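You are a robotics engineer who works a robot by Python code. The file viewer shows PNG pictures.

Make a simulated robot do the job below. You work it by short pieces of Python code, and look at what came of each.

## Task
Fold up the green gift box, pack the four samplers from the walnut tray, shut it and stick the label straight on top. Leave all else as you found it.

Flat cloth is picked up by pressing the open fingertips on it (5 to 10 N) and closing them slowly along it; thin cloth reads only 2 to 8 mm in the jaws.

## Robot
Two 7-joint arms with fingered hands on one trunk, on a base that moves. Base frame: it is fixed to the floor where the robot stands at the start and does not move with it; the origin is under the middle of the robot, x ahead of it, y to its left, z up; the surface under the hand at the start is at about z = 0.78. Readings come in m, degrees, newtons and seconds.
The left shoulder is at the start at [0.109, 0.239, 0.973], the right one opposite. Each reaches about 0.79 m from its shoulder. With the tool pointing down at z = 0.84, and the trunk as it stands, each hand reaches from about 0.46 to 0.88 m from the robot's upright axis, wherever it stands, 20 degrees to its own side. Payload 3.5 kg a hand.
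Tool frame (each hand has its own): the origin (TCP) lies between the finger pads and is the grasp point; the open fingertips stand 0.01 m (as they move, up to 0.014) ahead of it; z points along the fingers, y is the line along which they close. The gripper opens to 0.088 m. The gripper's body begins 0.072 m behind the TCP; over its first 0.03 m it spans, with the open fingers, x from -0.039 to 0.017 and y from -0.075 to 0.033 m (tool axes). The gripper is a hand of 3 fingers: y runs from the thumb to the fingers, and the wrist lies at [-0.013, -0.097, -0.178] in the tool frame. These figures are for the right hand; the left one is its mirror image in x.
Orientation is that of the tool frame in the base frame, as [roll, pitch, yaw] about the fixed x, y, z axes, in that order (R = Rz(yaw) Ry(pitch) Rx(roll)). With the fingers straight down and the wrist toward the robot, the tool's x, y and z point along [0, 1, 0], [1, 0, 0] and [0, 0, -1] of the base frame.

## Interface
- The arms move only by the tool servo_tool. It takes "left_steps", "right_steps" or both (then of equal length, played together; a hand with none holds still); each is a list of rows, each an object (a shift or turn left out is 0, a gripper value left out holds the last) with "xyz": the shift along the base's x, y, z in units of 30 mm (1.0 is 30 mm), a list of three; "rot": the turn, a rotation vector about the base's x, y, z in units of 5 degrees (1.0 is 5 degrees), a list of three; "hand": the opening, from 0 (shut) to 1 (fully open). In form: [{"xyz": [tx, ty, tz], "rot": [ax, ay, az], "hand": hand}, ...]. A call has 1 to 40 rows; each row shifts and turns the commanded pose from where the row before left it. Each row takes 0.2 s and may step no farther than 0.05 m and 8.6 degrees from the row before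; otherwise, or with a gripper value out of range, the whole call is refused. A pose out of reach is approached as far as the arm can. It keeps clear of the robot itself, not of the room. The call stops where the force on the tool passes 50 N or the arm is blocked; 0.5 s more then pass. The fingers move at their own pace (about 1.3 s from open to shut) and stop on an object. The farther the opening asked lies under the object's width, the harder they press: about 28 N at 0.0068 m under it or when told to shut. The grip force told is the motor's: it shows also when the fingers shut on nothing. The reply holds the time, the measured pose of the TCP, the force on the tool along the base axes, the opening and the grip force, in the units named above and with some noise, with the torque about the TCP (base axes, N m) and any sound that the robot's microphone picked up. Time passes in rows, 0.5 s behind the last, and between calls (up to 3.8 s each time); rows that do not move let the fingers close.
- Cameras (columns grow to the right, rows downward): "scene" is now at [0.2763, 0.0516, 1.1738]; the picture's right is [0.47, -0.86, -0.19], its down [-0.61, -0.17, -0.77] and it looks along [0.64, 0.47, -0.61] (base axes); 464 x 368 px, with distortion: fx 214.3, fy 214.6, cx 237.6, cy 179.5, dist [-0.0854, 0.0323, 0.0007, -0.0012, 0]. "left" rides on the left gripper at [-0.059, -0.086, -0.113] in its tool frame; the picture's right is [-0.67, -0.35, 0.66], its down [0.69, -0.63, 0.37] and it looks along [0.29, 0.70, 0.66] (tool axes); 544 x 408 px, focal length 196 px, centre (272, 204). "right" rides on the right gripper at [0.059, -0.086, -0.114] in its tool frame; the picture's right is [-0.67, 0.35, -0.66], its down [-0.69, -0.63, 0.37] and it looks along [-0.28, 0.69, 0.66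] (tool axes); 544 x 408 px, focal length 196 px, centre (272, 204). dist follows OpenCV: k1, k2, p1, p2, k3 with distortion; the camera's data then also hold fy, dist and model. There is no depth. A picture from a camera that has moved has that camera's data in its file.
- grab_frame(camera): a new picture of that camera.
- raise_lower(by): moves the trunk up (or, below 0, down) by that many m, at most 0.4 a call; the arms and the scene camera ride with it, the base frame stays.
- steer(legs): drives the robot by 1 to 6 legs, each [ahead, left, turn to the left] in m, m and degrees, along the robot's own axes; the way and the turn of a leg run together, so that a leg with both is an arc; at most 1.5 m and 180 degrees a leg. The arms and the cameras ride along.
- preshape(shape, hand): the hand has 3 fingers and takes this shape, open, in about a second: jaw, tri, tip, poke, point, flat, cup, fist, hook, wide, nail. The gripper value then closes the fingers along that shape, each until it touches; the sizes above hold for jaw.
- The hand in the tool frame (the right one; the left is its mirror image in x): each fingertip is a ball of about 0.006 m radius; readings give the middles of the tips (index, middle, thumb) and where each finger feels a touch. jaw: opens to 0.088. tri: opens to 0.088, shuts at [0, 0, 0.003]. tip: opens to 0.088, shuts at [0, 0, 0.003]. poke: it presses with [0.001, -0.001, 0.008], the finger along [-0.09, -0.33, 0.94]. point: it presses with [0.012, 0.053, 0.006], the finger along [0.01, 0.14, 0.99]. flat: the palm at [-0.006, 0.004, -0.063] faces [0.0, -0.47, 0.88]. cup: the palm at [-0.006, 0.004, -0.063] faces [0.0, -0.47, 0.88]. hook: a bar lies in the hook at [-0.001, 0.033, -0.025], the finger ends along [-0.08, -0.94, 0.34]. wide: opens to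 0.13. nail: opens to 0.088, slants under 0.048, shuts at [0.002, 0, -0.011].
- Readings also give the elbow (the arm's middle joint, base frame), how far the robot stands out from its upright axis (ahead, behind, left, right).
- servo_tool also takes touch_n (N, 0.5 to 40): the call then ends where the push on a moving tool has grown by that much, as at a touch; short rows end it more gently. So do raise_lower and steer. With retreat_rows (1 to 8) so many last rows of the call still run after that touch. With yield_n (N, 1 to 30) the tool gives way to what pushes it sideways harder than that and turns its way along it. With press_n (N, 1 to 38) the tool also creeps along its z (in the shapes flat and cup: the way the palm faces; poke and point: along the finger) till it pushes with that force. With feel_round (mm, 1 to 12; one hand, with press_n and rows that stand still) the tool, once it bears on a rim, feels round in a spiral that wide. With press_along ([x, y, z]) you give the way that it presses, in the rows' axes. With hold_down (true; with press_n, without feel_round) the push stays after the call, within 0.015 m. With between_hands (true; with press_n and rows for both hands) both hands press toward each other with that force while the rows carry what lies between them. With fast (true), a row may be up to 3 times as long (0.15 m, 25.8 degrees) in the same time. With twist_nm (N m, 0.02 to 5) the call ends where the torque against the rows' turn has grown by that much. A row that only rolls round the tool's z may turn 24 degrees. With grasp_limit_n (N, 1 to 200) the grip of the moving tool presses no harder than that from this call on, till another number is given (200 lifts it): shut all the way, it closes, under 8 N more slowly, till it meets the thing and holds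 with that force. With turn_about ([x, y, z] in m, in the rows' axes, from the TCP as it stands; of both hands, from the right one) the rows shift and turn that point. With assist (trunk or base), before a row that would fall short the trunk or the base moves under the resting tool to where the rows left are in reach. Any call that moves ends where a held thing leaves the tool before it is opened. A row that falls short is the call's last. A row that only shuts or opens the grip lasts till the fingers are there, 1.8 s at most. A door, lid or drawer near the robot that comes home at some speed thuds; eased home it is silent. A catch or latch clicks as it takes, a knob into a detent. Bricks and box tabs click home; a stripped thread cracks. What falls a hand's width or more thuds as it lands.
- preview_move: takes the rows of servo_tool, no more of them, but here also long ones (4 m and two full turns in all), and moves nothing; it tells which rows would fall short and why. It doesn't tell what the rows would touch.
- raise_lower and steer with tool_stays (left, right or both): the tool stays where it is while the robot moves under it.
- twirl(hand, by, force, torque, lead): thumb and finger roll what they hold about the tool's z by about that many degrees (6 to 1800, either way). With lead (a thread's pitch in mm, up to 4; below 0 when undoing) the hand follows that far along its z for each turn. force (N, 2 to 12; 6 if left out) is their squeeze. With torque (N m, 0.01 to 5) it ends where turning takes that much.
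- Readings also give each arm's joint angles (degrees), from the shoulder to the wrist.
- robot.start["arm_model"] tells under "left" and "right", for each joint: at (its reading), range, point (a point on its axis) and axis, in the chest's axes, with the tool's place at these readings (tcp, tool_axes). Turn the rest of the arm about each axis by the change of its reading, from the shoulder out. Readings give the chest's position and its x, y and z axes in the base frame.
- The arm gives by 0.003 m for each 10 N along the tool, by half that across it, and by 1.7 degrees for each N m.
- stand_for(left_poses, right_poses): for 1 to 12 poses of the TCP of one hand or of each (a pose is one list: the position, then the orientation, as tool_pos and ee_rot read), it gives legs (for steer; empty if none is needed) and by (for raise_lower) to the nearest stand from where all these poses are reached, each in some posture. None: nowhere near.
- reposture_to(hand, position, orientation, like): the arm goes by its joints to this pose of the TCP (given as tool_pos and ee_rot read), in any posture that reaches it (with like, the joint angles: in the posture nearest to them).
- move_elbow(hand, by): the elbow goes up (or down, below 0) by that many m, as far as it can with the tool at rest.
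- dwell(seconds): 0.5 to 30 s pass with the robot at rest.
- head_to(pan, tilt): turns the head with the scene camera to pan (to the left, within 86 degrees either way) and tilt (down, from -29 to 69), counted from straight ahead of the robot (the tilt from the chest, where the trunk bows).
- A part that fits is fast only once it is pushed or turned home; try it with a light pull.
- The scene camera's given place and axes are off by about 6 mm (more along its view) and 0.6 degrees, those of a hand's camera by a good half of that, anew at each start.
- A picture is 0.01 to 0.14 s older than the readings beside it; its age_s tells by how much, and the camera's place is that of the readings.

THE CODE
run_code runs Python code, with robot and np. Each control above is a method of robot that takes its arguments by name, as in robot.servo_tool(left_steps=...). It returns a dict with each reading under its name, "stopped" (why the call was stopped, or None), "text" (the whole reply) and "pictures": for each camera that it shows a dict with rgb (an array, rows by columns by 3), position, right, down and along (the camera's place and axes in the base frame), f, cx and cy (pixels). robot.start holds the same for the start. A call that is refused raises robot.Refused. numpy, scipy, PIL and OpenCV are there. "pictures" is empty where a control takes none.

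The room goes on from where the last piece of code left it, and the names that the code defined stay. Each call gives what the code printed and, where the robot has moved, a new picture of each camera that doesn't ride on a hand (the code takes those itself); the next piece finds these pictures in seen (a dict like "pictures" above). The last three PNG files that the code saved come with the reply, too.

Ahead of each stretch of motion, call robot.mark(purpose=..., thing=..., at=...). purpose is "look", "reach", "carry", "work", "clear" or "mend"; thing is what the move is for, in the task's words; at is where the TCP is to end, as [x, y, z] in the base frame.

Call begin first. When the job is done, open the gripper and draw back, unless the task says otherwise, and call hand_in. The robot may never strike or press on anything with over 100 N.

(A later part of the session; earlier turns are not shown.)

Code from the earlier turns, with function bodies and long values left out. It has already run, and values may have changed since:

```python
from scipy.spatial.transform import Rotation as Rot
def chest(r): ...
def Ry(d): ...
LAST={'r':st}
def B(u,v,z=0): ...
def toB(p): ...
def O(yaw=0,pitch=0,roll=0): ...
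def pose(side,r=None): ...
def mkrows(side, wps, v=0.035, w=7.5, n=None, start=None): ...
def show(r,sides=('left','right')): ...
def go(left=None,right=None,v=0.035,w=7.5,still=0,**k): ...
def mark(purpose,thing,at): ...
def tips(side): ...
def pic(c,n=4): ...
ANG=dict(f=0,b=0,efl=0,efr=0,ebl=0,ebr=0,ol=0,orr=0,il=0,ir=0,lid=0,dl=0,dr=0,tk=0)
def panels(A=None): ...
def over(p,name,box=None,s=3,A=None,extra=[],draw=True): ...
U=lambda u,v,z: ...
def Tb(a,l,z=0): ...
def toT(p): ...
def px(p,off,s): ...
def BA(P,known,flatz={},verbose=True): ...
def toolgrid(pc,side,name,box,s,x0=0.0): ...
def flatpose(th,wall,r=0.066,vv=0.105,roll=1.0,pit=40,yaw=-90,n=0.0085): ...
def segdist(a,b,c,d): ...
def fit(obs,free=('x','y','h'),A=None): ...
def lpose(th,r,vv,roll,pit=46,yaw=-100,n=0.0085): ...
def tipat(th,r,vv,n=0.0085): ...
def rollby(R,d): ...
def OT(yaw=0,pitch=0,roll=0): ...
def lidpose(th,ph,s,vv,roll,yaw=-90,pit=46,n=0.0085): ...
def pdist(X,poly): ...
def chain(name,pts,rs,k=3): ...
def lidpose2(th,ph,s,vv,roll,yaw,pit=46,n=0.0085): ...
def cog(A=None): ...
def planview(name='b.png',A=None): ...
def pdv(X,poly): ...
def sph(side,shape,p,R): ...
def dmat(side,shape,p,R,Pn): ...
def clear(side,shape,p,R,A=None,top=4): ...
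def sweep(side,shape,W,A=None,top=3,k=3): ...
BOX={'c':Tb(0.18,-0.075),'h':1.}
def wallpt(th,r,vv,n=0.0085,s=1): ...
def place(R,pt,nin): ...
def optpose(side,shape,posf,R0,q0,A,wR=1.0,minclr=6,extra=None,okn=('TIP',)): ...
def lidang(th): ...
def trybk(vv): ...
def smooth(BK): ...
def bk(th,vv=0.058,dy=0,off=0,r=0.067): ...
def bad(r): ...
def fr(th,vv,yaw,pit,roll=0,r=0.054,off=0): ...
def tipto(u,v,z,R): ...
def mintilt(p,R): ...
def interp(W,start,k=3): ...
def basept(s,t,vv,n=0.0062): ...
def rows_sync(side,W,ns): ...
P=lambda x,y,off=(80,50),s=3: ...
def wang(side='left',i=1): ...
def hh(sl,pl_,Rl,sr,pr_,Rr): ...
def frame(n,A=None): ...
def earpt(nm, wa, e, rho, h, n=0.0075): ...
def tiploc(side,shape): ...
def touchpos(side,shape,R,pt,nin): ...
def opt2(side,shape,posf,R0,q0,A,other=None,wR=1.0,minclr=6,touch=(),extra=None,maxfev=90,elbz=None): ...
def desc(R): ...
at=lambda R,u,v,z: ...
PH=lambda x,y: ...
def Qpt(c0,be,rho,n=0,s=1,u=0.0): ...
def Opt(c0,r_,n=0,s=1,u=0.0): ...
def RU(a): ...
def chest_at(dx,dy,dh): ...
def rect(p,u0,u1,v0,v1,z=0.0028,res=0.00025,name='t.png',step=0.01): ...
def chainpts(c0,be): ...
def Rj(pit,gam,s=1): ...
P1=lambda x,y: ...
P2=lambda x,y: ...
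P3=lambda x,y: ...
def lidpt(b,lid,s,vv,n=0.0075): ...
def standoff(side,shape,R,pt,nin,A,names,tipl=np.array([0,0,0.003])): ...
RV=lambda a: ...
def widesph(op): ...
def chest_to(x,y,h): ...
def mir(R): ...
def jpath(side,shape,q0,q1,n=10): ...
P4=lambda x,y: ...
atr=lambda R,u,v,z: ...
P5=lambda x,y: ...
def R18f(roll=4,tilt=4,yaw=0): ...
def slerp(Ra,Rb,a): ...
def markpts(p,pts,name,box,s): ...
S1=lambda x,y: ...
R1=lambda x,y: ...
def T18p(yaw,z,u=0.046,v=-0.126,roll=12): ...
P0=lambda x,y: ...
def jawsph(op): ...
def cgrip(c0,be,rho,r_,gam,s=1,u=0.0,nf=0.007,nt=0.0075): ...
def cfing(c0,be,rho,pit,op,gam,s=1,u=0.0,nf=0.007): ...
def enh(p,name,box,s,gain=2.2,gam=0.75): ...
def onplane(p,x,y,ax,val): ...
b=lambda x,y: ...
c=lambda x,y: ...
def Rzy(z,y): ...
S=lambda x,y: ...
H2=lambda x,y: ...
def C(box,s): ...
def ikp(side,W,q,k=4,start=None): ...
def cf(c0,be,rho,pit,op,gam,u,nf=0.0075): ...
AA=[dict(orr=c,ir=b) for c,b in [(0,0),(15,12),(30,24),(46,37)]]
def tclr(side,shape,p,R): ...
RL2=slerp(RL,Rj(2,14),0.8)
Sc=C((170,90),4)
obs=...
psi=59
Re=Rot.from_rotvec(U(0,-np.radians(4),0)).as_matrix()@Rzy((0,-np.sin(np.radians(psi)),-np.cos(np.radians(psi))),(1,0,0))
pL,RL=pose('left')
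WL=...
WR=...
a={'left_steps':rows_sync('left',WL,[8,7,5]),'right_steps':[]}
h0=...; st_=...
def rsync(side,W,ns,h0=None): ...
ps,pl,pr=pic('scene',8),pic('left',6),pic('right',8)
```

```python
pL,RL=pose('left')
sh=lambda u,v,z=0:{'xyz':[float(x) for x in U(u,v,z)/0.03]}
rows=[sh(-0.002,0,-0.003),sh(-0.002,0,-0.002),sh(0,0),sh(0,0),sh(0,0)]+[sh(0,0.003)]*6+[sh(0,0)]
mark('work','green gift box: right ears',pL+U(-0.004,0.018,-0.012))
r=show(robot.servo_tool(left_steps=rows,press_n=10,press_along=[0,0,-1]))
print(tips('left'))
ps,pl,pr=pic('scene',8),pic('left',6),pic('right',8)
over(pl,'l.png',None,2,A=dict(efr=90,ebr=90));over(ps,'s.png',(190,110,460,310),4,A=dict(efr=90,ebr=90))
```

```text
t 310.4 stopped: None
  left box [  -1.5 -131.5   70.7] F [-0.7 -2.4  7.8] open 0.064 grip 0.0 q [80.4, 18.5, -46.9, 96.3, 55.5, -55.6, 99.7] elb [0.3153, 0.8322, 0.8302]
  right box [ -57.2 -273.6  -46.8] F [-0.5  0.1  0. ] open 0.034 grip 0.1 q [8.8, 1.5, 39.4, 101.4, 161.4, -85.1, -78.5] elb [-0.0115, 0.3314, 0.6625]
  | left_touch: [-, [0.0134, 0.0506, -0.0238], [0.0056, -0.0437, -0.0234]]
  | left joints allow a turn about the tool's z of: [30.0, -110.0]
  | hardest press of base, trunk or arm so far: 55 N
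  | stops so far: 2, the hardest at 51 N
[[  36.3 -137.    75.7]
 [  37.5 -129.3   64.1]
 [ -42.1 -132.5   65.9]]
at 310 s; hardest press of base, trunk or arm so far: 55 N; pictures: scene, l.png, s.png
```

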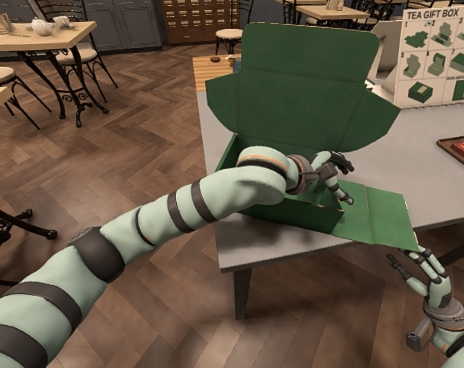

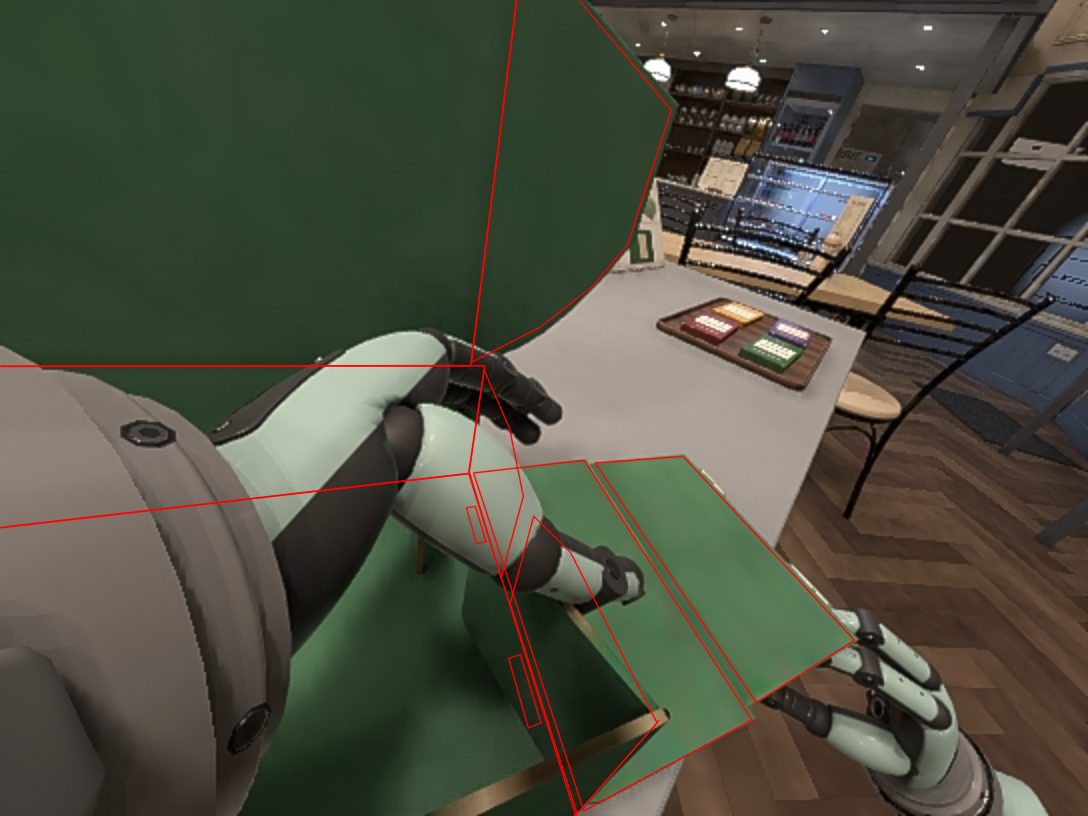

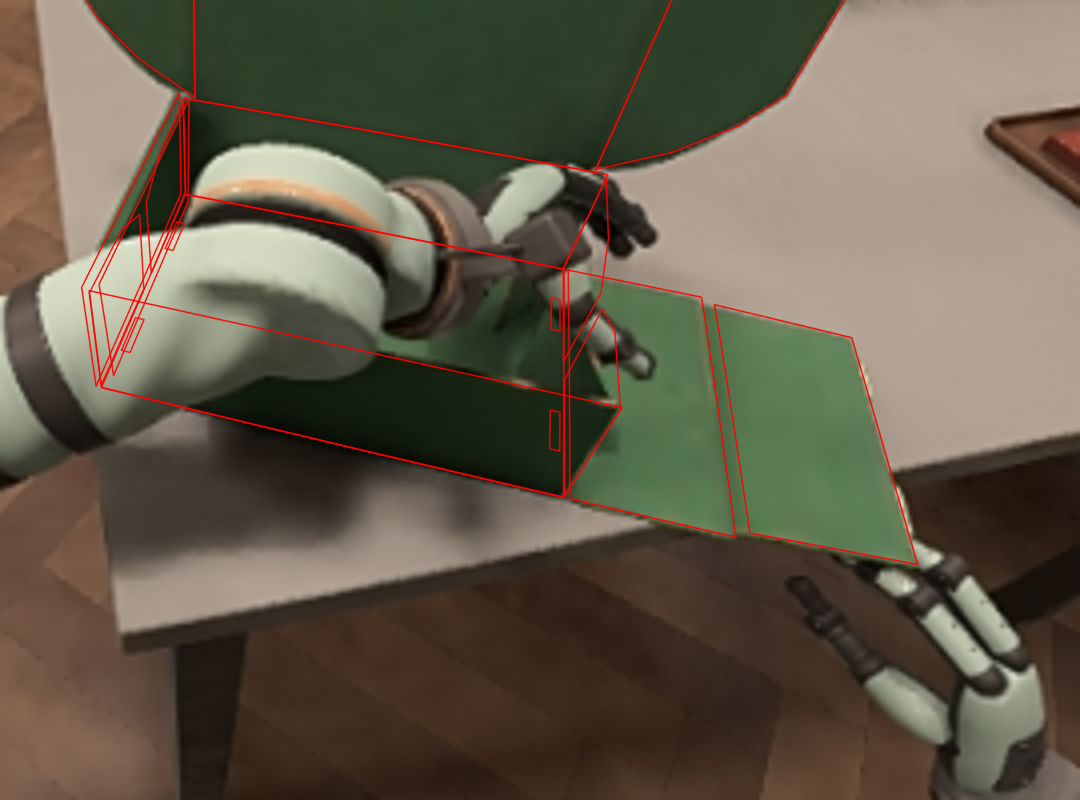

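```python
ANG.update(efr=112,ebr=112)
print(clear('left',0.72,*pose('left'),None,8))
LA=[cf(0,0,0.066,89,0.4,42,-0.052,0.010),cf(15,12,0.061,88,0.42,42,-0.047,0.0095),cf(30,24,0.058,85,0.48,40,-0.040),cf(46,37,0.057,79,0.55,36,-0.030)]
for w,A in zip(LA,AA): print(clear('right',w[2],w[0],w[1],A,3),tclr('right',w[2],w[0],w[1]),hh(0.72,*pose('left'),w[2],w[0],w[1]))
mark('work','green gift box: right ears',pose('left')[0])
r=show(robot.servo_tool(left_steps=[sh(0,-0.001)]*3+[sh(0,0)],press_n=12,press_along=[0,0,-1],hold_down=True))
mark('work','green gift box: right side wall',LA[-1][0])
r=show(robot.servo_tool(right_steps=rsync('right',LA,[2,4,4,4])))
print(tips('left'),tips('right'))
ANG.update(orr=46,ir=37)
ps,pl,pr=pic('scene',8),pic('left',6),pic('right',8)
over(pl,'l.png',None,2);over(pr,'r.png',None,2);over(ps,'s.png',(190,110,460,310),4)
```

```text
mid1-ebr:-3 mid2-ebr:0 flange-f:2 thb1-efr:2 thb2-efr:8 mid0-ebr:10 thb0-efr:11 wrist-f:13
idx1-ir:-2 mid1-ir:0 idx0-ir:0 midTIP-table:19 thbTIP~idxTIP:142
idx1-ir:1 idx0-ir:1 idxTIP-ir:2 thbTIP-table:14 thbTIP~idxTIP:114
idxTIP-ir:-1 idx0-ir:0 idx1-ir:3 thbTIP-table:27 thbTIP~idxTIP:86
idxTIP-ir:-2 idx0-ir:1 midTIP-ir:6 thbTIP-table:54 thbTIP~thbTIP:57
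t 311.5 stopped: None
  left box [  -2.3 -134.4   67.5] F [-1.9 -1.   7.5] open 0.0634 grip 0.1 q [80.1, 18.0, -47.2, 95.9, 54.6, -55.4, 99.8] elb [0.3133, 0.8318, 0.8274]
  right box [ -57.3 -273.4  -46.6] F [ 0.4  0.6 -0.2] open 0.034 grip 0.0 q [8.8, 1.5, 39.4, 101.4, 161.4, -85.1, -78.5] elb [-0.0115, 0.3314, 0.6625]
  | left_still pressing with: 12
  | left_touch: [-, [0.0151, 0.0528, -0.0329], [0.0059, -0.0403, -0.0302]]
  | left joints allow a turn about the tool's z of: [30.0, -110.0]
  | hardest press of base, trunk or arm so far: 55 N
  | stops so far: 2, the hardest at 51 N
t 314.7 stopped: None
  left box [  -1.9 -134.2   60.2] F [-2.8  0.1 13. ] open 0.0477 grip 3.7 q [79.4, 17.9, -47.5, 95.6, 54.6, -55.0, 99.5] elb [0.3093, 0.8358, 0.8223]
  right box [ -34.4 -201.3   91.3] F [-0.9 -2.9 -1.1] open 0.0515 grip 0.1 q [14.1, 14.6, 30.9, 125.3, 133.8, -56.8, -61.1] elb [0.0249, 0.2716, 0.6742]
  | left_still pressing with: 12
  | left_touch: [-, [0.0146, 0.0391, -0.0481], [0.0033, -0.035, -0.0398]]
  | right_touch: [-, -, [0.0006, -0.029, 0.0053]]
  | right joints allow a turn about the tool's z of: [30.0, -180.0]
  | hardest press of base, trunk or arm so far: 55 N
  | stops so far: 2, the hardest at 51 N
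[[  25.4 -139.9   64.6]
 [  30.8 -132.1   53.5]
 [ -29.6 -138.1   59.8]] [[ -36.3 -189.4  119.4]
 [ -25.1 -197.2  120. ]
 [ -32.1 -205.4   58.8]]
at 315 s; hardest press of base, trunk or arm so far: 55 N; pictures: scene, l.png, r.png, s.png
```

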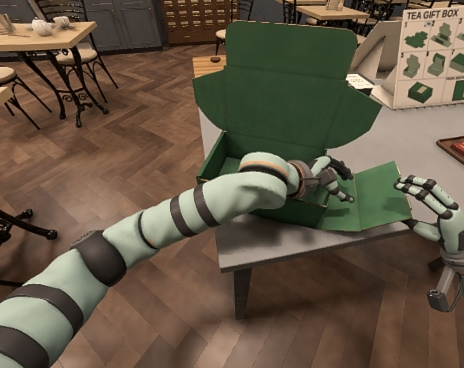

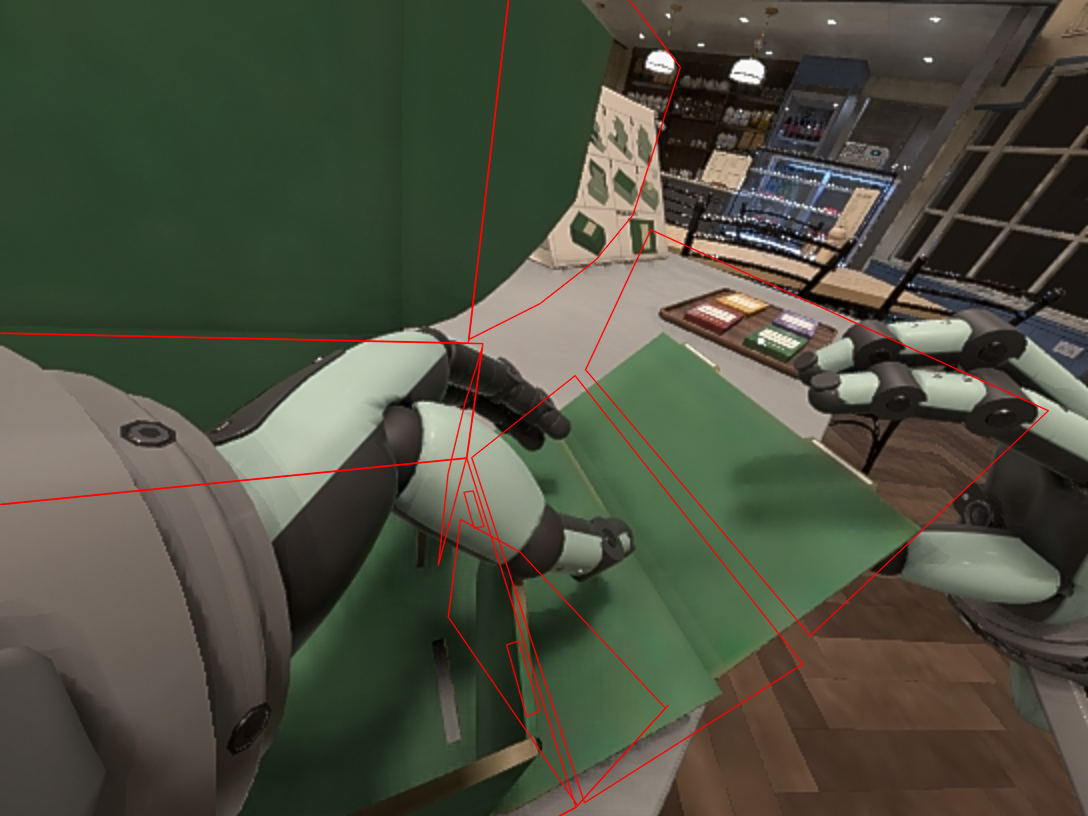

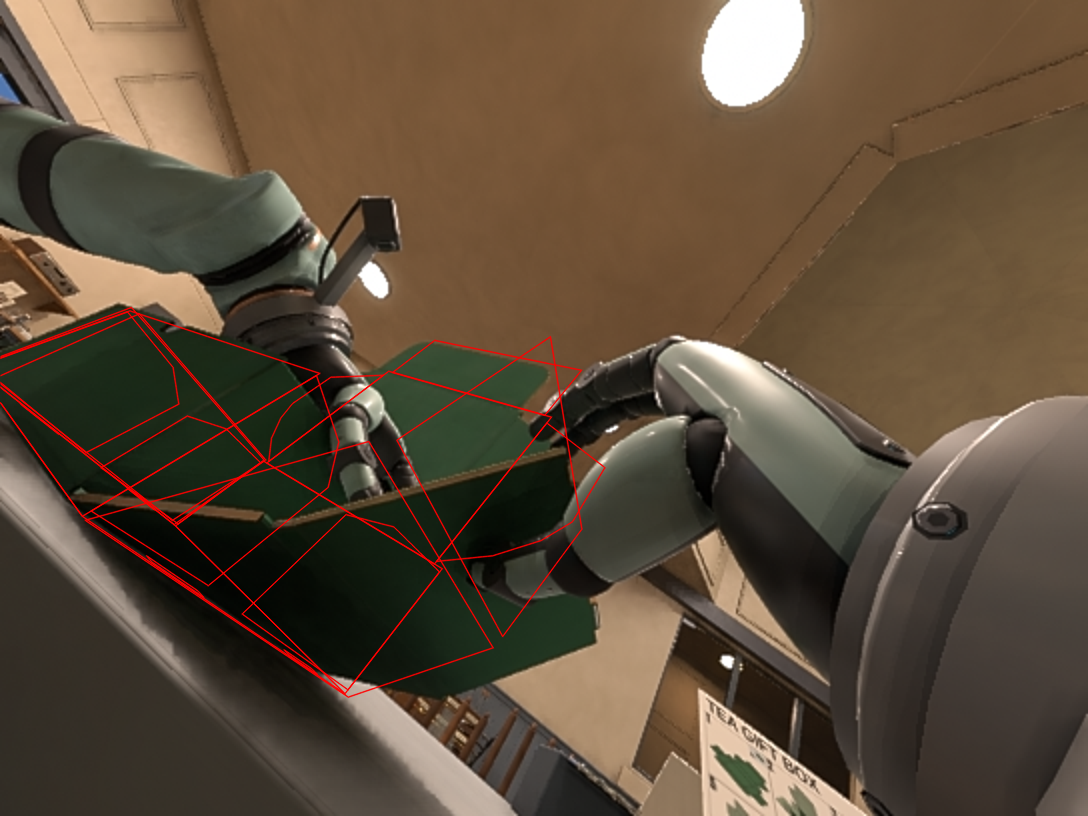

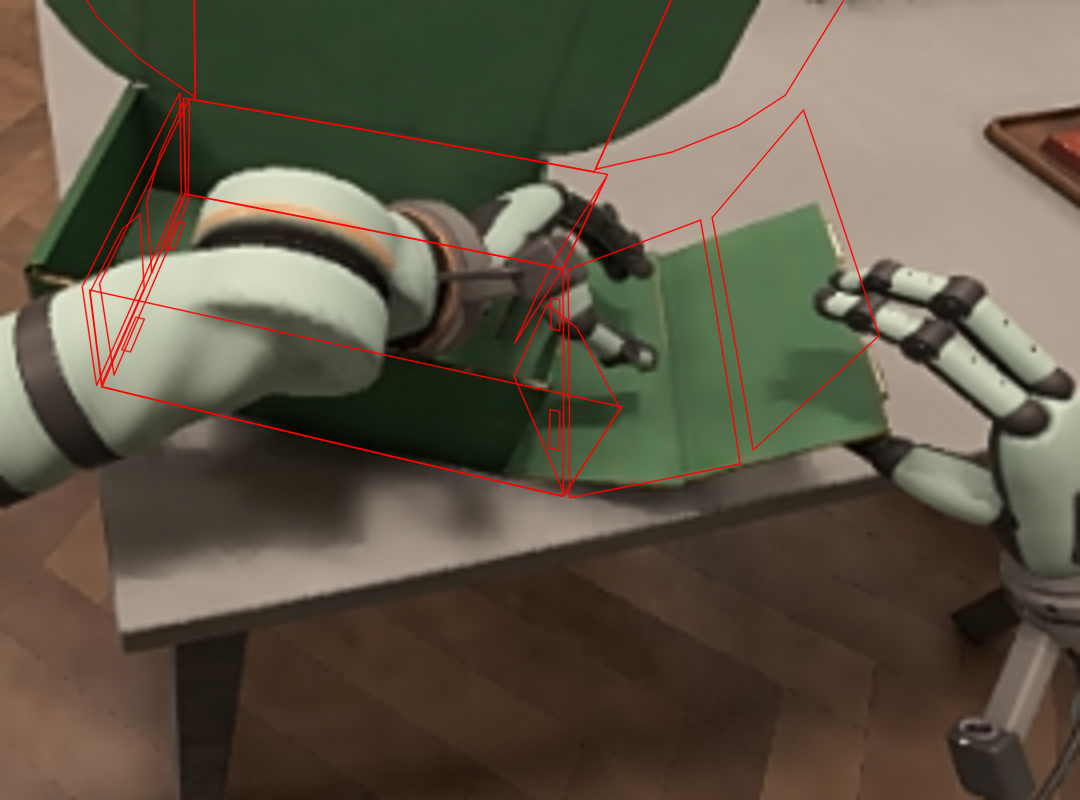

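```python
over(pl,'l.png',None,2,draw=False);over(ps,'s.png',(190,110,460,310),4,draw=False);over(pr,'r.png',None,2,draw=False)
Sc=C((190,110),4)
obs=[(ps,*Sc(28,268),'ol',1),(ps,*Sc(503,474),'base',0),(ps,*Sc(545,386),'f',1),(ps,*Sc(683,487),'or',1),(ps,*Sc(888,432),'ir',1),(ps,*Sc(815,204),'ir',2),(ps,*Sc(135,85),'ol',2),(ps,*Sc(719,80),'dr',3),
(pl,*H2(720,692),'or',1),(pl,*H2(922,528),'ir',1),(pl,*H2(663,333),'ir',2),(pl,*H2(538,745),'f',1),(pl,*H2(516,583),'efr',(3,4)),(pl,*H2(613,40),'dr',4),
(pr,*H2(565,450),'ir',1),(pr,*H2(596,642),'ir',2),(pr,*H2(75,496),'or',0),(pr,*H2(264,517),'or',1),(pr,*H2(330,675),'or',3)]
ANG.update(orr=22,ir=20,efr=90,ebr=100)
fit(obs,('x','y','h','orr','ir','efr','roll'))
over(pl,'l.png',None,2);over(ps,'s.png',(190,110,460,310),4);over(pr,'r.png',None,2)
print(np.round(toT(BOX['c']),3),tips('left'),tips('right'),[np.round(toT(B(u,v))[:2]*1000) for u,v in [(-0.078,-0.121),(-0.078,0.121),(0.078,0.121)]])
```

```text
{'x': 502.5, 'y': 549.9, 'h': -14.7, 'orr': 19.1, 'ir': 28.6, 'efr': 76.4, 'roll': 0.0} res [0.4 0.7 2.4 1.4 2.1 1.9 1.  0.6 4.  0.9 0.4 5.4 0.  2.  0.9 2.  1.9 0.9 5.7]
[ 0.158 -0.122  0.001] [[  21.4 -168.    64.6]
 [  26.9 -160.2   53.5]
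 [ -33.6 -165.9   59.8]] [[ -40.7 -217.2  119.4]
 [ -29.5 -225.   120. ]
 [ -36.5 -233.2   58.8]] [array([  34., -195.]), array([143.,  22.]), array([282., -49.])]
at 315 s; hardest press of base, trunk or arm so far: 55 N; pictures: l.png, s.png, r.png
```

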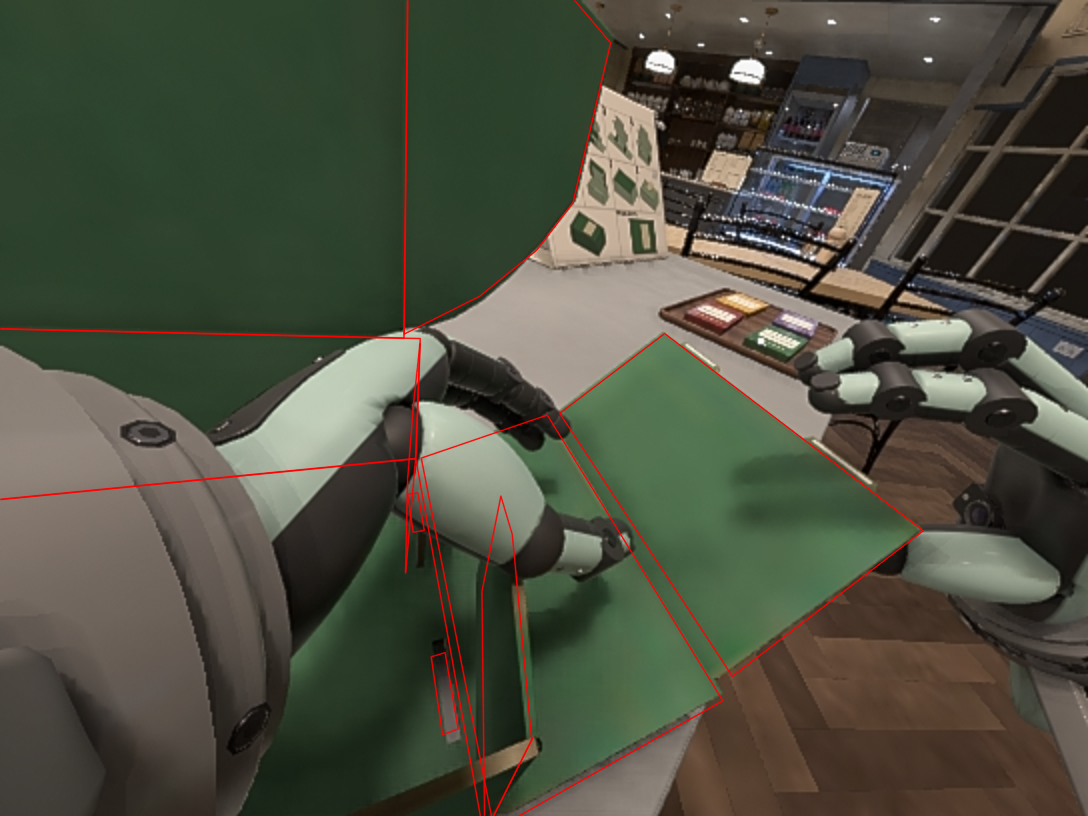

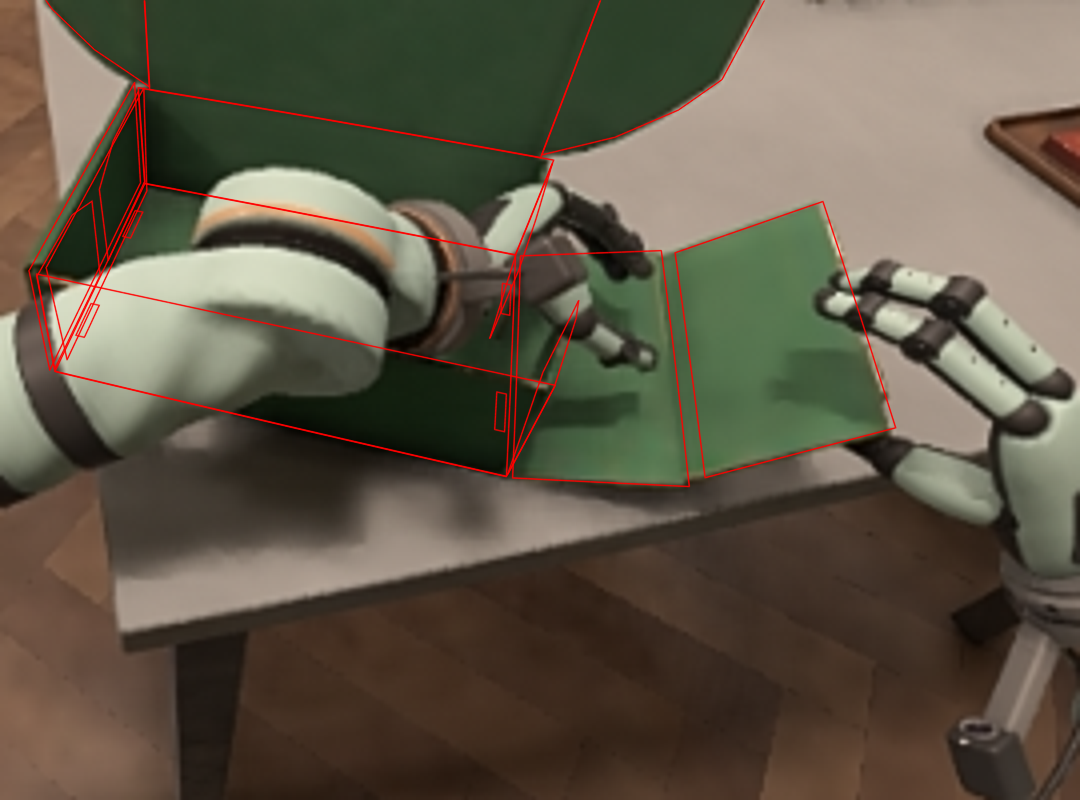

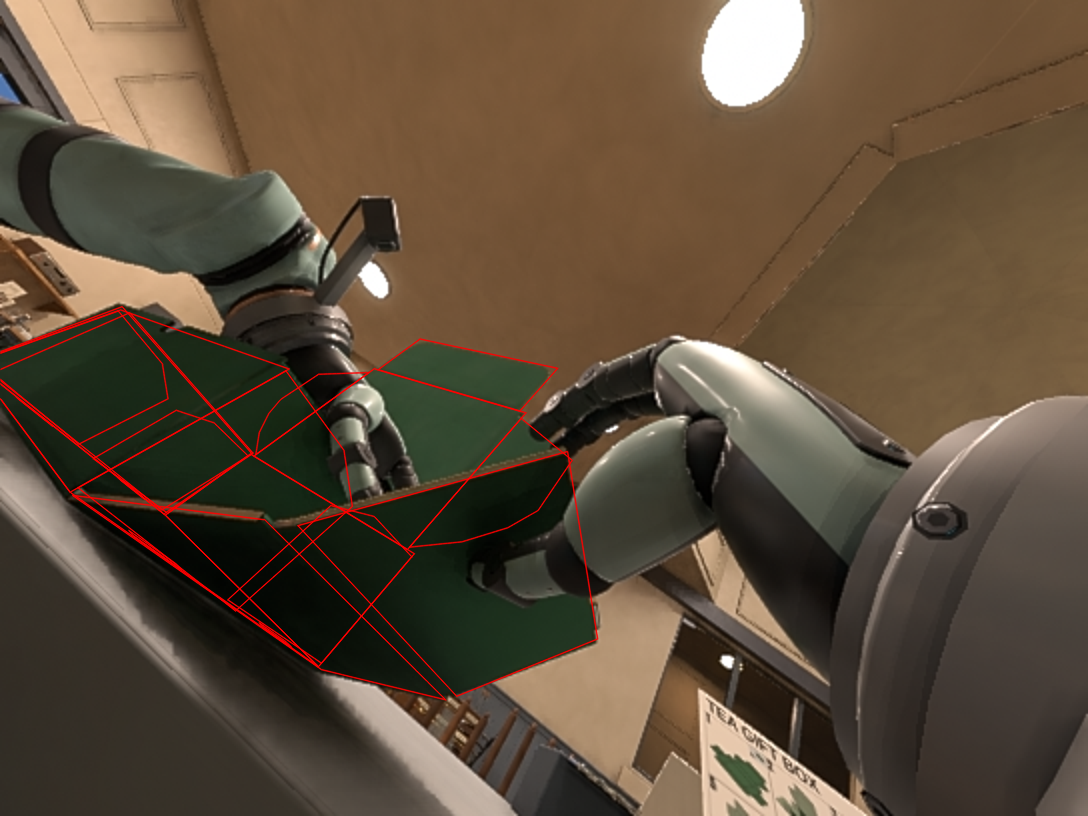

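```python
ANG.update(roll=0,ebr=100)
P1=(Qpt(19,29,0.052,0,-1,-0.034),Rj(64,36,-1),0.0)
P2=(Qpt(22,11,0.052,0,-1,-0.034)+U(0,-0.016,0),Rj(74,36,-1),0.0)
pR,RR=pose('right')
Pm=(0.5*(pR+P1[0])+U(0,-0.003,-0.001),slerp(RR,P1[1],0.5),0.29)
print(np.round(toB(pR)*1000),[np.round(toB(w[0])*1000) for w in (Pm,P1,P2)])
print(clear('right',0.29,Pm[0],Pm[1],None,4),'|',clear('right',0.0,P1[0],P1[1],None,6),tclr('right',0.0,P2[0],P2[1]))
mark('mend','green gift box: right side wall',P2[0])
r=show(robot.servo_tool(right_steps=rsync('right',[Pm,P1,P1,P2],[3,3,1,5]),grasp_limit_n=16))
print(tips('left'),tips('right'))
BOX['c']=B(0,-0.016,0); ANG.update(orr=22,ir=11,efr=95,ebr=115)
ps,pl,pr=pic('scene',8),pic('left',6),pic('right',8)
over(pl,'l.png',None,2);over(pr,'r.png',None,2);over(ps,'s.png',(190,110,460,310),4)
```

```text
[ -39. -229.   91.] [array([ -36., -235.,   80.]), array([ -34., -235.,   70.]), array([ -34., -259.,   63.])]
thbTIP-ir:2 thb0-ir:6 thb1-ir:13 mid0-ir:15 | midTIP-ir:-2 thbTIP-ir:-2 mid0-ir:-1 idxTIP-ir:1 mid1-ir:1 idx0-ir:2 thb1-table:43
t 317.6 stopped: None
  left box [  -6.4 -162.2   57.9] F [ 2.  -1.2 11.9] open 0.0632 grip 1.2 q [79.3, 17.8, -47.6, 95.4, 54.4, -54.7, 99.1] elb [0.3093, 0.8358, 0.8223]
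  right box [ -30.5 -258.5   61.5] F [-0.7  5.   0.1] open 0.0061 grip 16.0 q [12.4, 18.4, 33.9, 119.2, 140.2, -64.1, -63.5] elb [0.0207, 0.2522, 0.6809]
  | left_still pressing with: 12
  | left_touch: [-, [0.0145, 0.0392, -0.0506], [0.0025, -0.037, -0.0406]]
  | right_touch: [[0.0033, 0.0007, 0.0011], [-0.0103, 0.0023, 0.0018], [0.0021, -0.0017, 0.0014]]
  | right joints allow a turn about the tool's z of: [40.0, -190.0]
  | hardest press of base, trunk or arm so far: 55 N
  | stops so far: 2, the hardest at 51 N
[[  29.5 -168.7   62.2]
 [  31.3 -161.1   51.4]
 [ -42.2 -165.5   56.2]] [[ -33.  -253.3   64. ]
 [ -21.3 -259.5   68.2]
 [ -31.  -259.1   55.6]]
at 318 s; hardest press of base, trunk or arm so far: 55 N; pictures: scene, l.png, r.png, s.png
```

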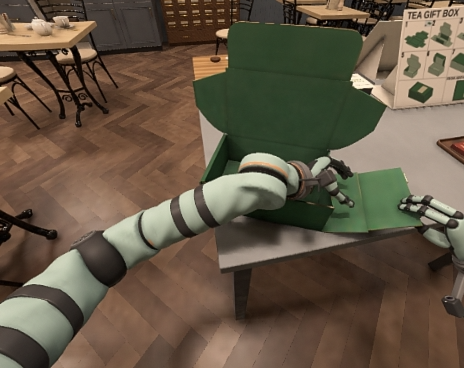

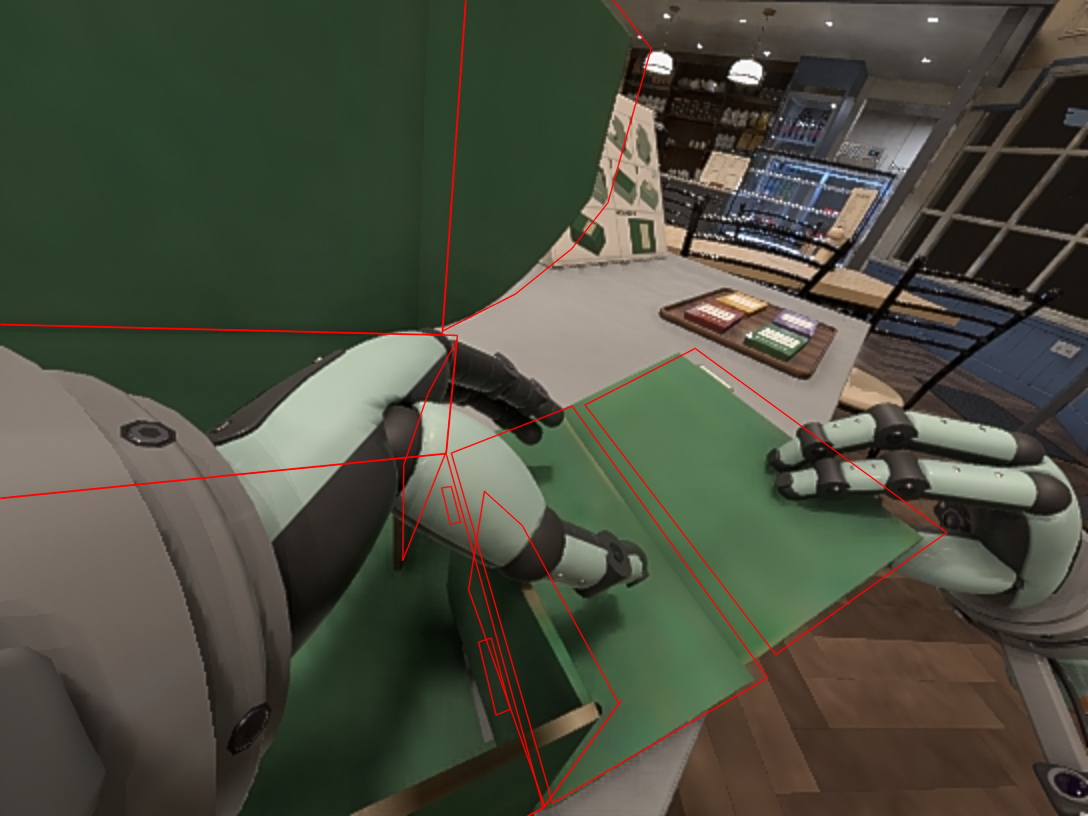

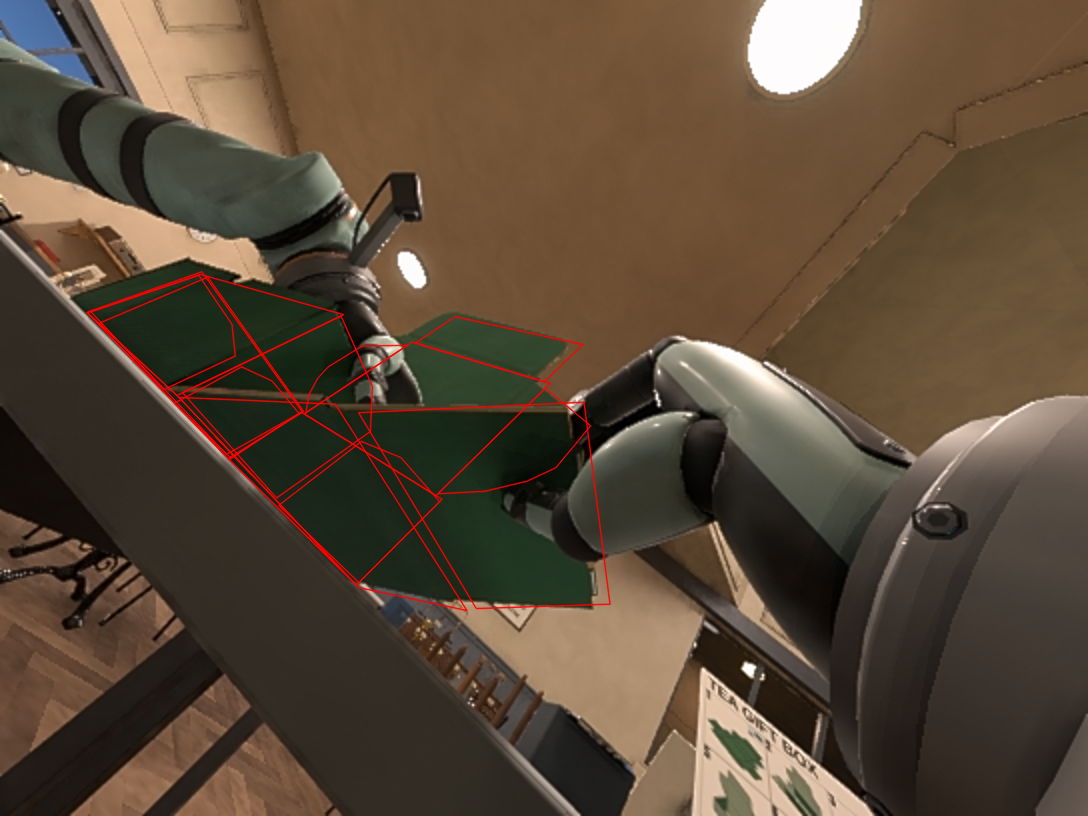

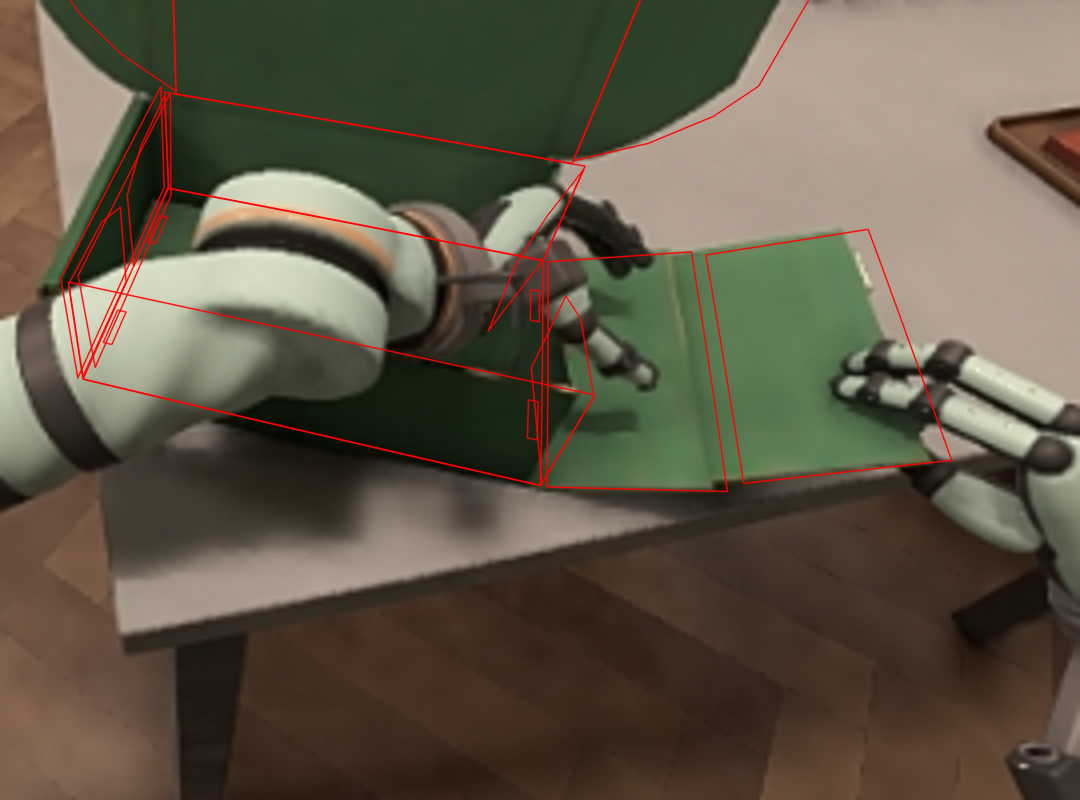

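```python
BOX['c']=B(0,0.007,0)
def arcp(phi,rad,u=-0.031): return B(u,-0.121-rad*np.cos(np.radians(phi)),0.0018+rad*np.sin(np.radians(phi)))
print(np.round(toB(pose('right')[0])*1000,1))
W=[(arcp(38,0.1415),Rj(66,35,-1)),(arcp(52,0.1405),Rj(54,33,-1))]
print(hh(0.72,*pose('left'),0.0,*W[-1]))
mark('work','green gift box: right side wall',W[-1][0])
r=show(robot.servo_tool(right_steps=rsync('right',W,[4,4])))
print(tips('left'),tips('right'))
ANG.update(orr=45,ir=17,efr=100,ebr=112)
ps,pl,pr=pic('scene',8),pic('left',6),pic('right',8)
over(pl,'l.png',None,2);over(pr,'r.png',None,2);over(ps,'s.png',(190,110,460,310),4)
```

```text
[ -30.5 -249.5   61.5]
thbTIP~idxTIP:63
t 319.8 stopped: None
  left box [  -4.7 -153.7   52.8] F [ 0.7 -0.5 10.9] open 0.0626 grip 0.3 q [78.8, 17.7, -47.8, 95.4, 53.8, -54.8, 99.1] elb [0.3108, 0.8326, 0.8184]
  right box [ -30.9 -209.7  111.5] F [ 0.1  0.3 -5.5] open 0.0045 grip 15.8 q [15.5, 40.6, 28.7, 130.2, 117.7, -53.9, -40.7] elb [0.057, 0.1549, 0.7415]
  | left_still pressing with: 12
  | left_touch: [-, [0.0122, 0.0373, 0.0087], [0.0049, -0.0364, -0.055]]
  | right_touch: [[0.0015, -0.0006, 0.0011], [-0.0115, 0.0041, 0.0019], [-0.0007, -0.0026, 0.0017]]
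  | right joints allow a turn about the tool's z of: [40.0, -200.0]
  | hardest press of base, trunk or arm so far: 55 N
  | stops so far: 2, the hardest at 51 N
[[  32.3 -159.8   56.8]
 [  32.5 -151.7   47.4]
 [ -42.  -156.6   50.2]] [[ -32.1 -205.   112.3]
 [ -20.4 -207.5  118.6]
 [ -29.6 -213.3  106.3]]
at 320 s; hardest press of base, trunk or arm so far: 55 N; pictures: scene, l.png, r.png, s.png
```

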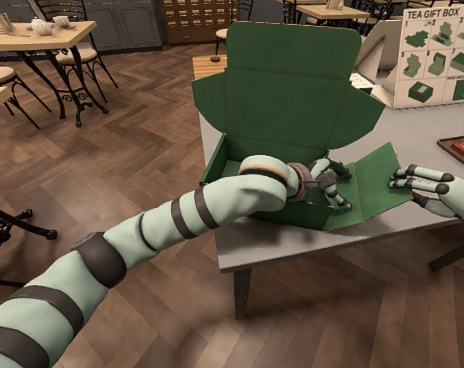

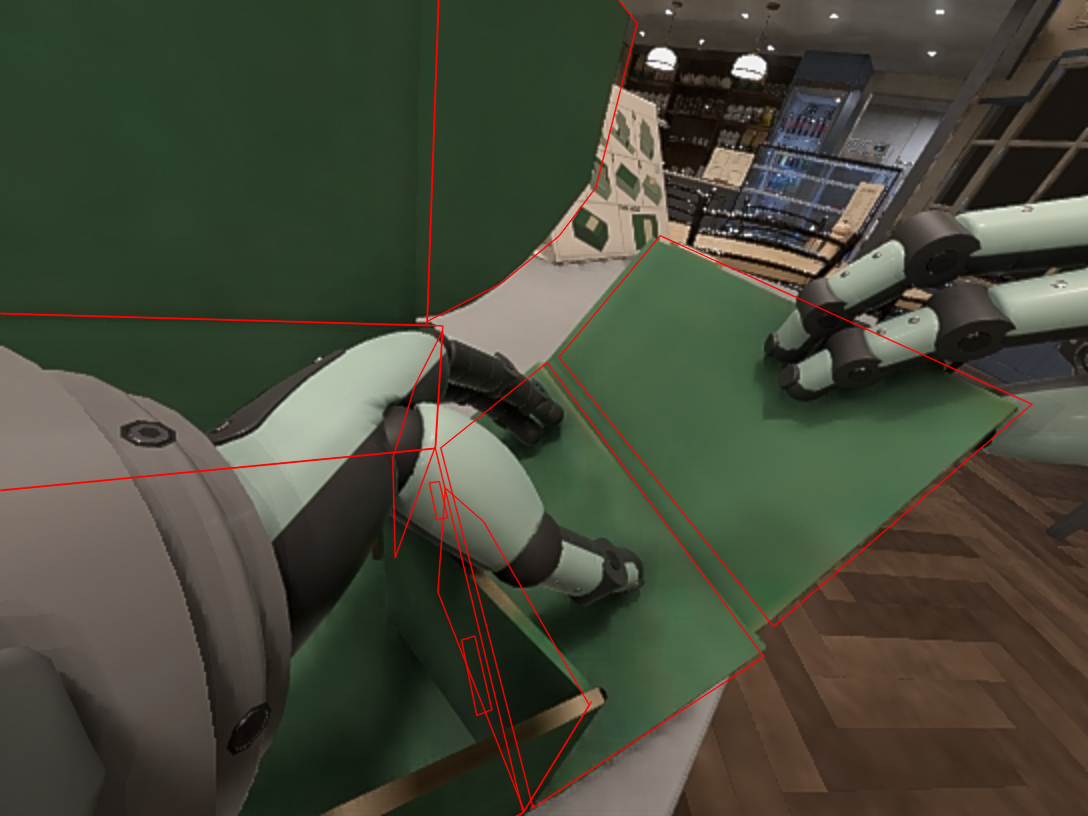

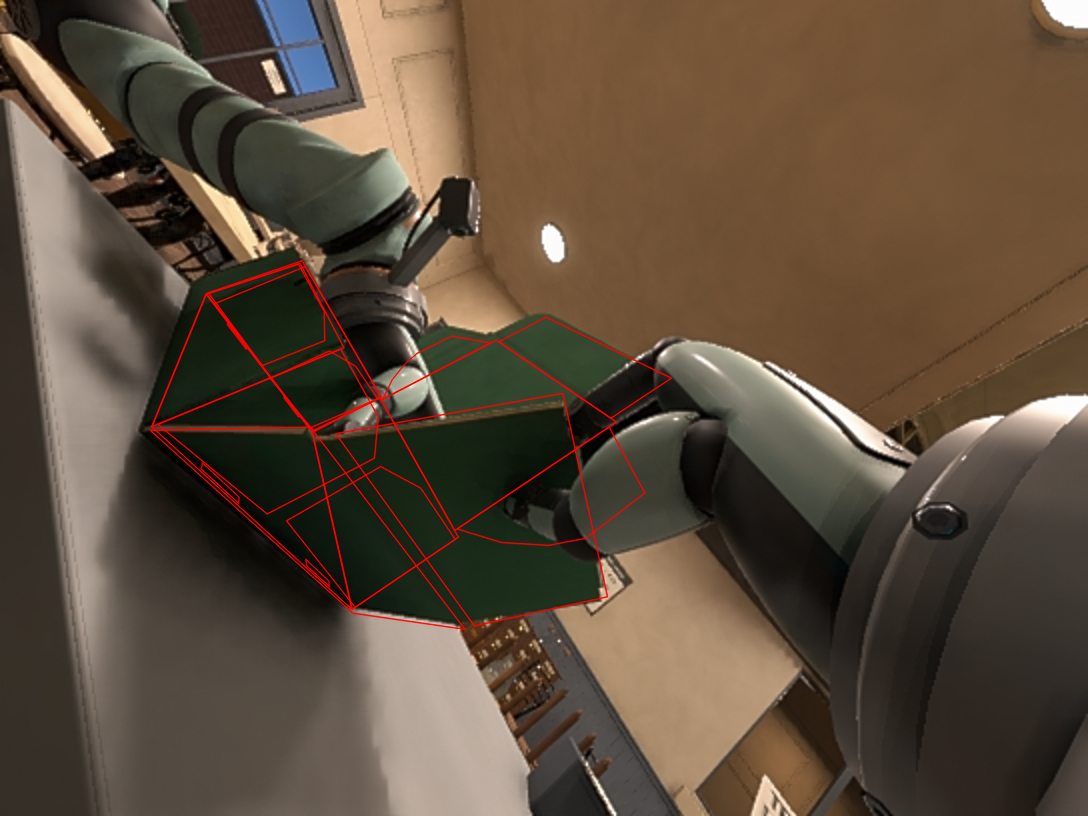

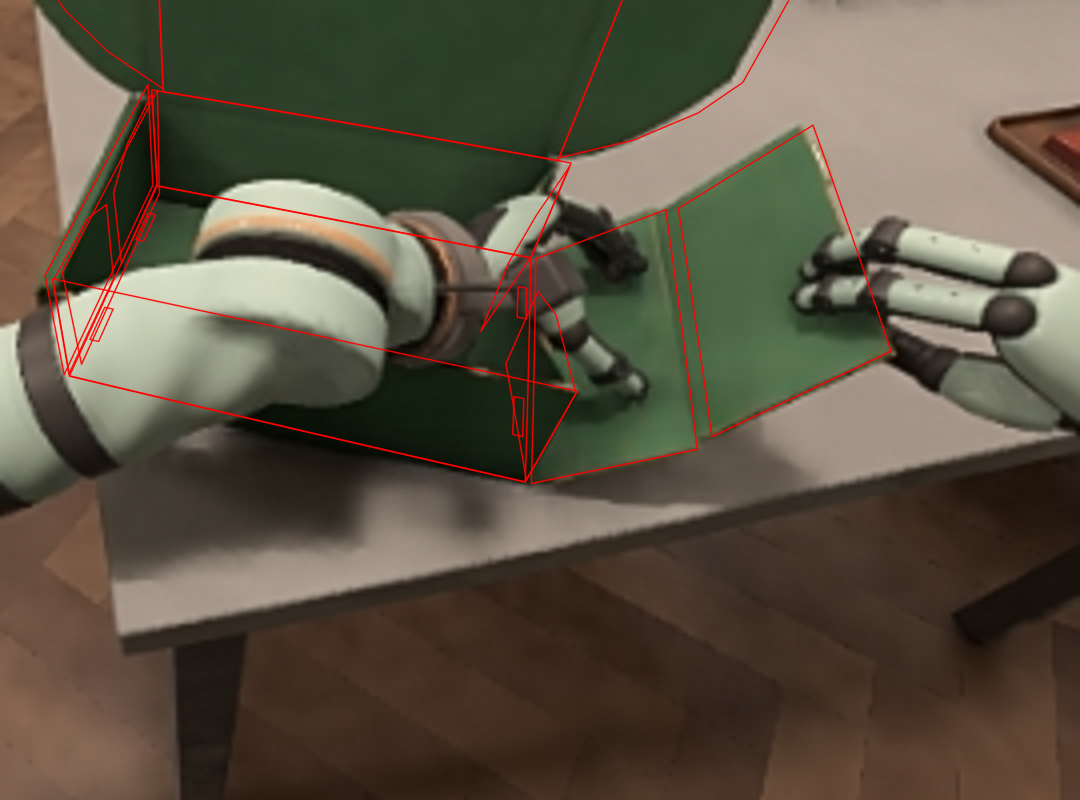

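```python
ch_=chest(LAST['r'])
pL,RL=pose('left')
Rh=O(-50,6)@Ry(8)
WL=[(pL+U(0,-0.002,0.024),RL,0.72),(pL+U(0,0.012,0.054),RL,0.66),(B(-0.005,-0.04,0.115),slerp(RL,Rh,0.5),0.3),(B(0.0,0.035,0.075),slerp(RL,Rh,0.95),0.0),(B(0.0,0.042,0.016),Rh,0.0)]
A_=dict(orr=33,ir=16,efr=88,ebr=88)
sweep('left',0.7,WL[:2],A_,top=3,k=1)
q=ikp('left',[w[:2] for w in WL],np.array(LAST['r']['left_joint angles']))
for w in WL[2:]: print(clear('left',w[2],w[0],w[1],A_,4))
for a in (0.5,): print(clear('left',0.5,WL[1][0]*(1-a)+WL[2][0]*a,slerp(WL[1][1],WL[2][1],a),A_,3))
for x in [cgrip(88,92,0.056,0.064,25,-1,-0.003),cgrip(91,120,0.05,0.055,22,-1,-0.003),cgrip(91,150,0.048,0.045,20,-1,-0.003),(B(-0.003,-0.117,0.018),Rj(0,18,-1),0.05)]:
    print(hh(0.0,WL[-1][0],Rh,x[2],x[0],x[1]))
```

```text
0 1.0 [ 81  18 -47  95  57 -57 100] e0.000 elb [0.03 0.19 0.05] mid2-ebr:7 mid1-ebr:8 flange-f:9
1 1.0 [ 84  21 -45  97  61 -60 101] e0.000 elb [0.04 0.2  0.07] mid0-ebr:26 midTIP-ebr:26 mid1-ebr:28
    left [  -5. -156.   77.] [ 81  18 -47  95  57 -57 100] e0.000 elb [0.03 0.19 0.05] wr [ 0.06 -0.08  0.16]
    left [  -5. -142.  107.] [ 84  21 -45  97  61 -60 101] e0.000 elb [0.04 0.2  0.07] wr [ 0.07 -0.07  0.19]
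    left [ -5. -40. 115.] [ 95  38 -48  97  90 -67  59] e0.000 elb [0.07 0.26 0.15] wr [ 0.12 -0.01  0.25]
    left [-0. 35. 75.] [ 95  43 -51  97  94 -75  28] e0.000 elb [0.07 0.28 0.16] wr [0.14 0.02 0.24]
    left [-0. 42. 16.] [ 88  42 -53  98  86 -71  23] e0.000 elb [0.06 0.29 0.13] wr [0.13 0.02 0.18]
mid2-lid:38 mid1-lid:40 midroot-lid:41 mid0-lid:47
mid2-lid:48 mid1-lid:50 midroot-lid:51 thb1-f:54
thbTIP-base:4 idxTIP-base:4 midTIP-base:6 thbTIP-table:6
mid2-lid:33 mid1-lid:34 midTIP-ebr:37
idxroot~idxTIP:64
idxroot~mid1:64
idxroot~mid2:69
idxroot~midroot:90
at 320 s; hardest press of base, trunk or arm so far: 55 N; pictures: none, as the robot has not moved
```

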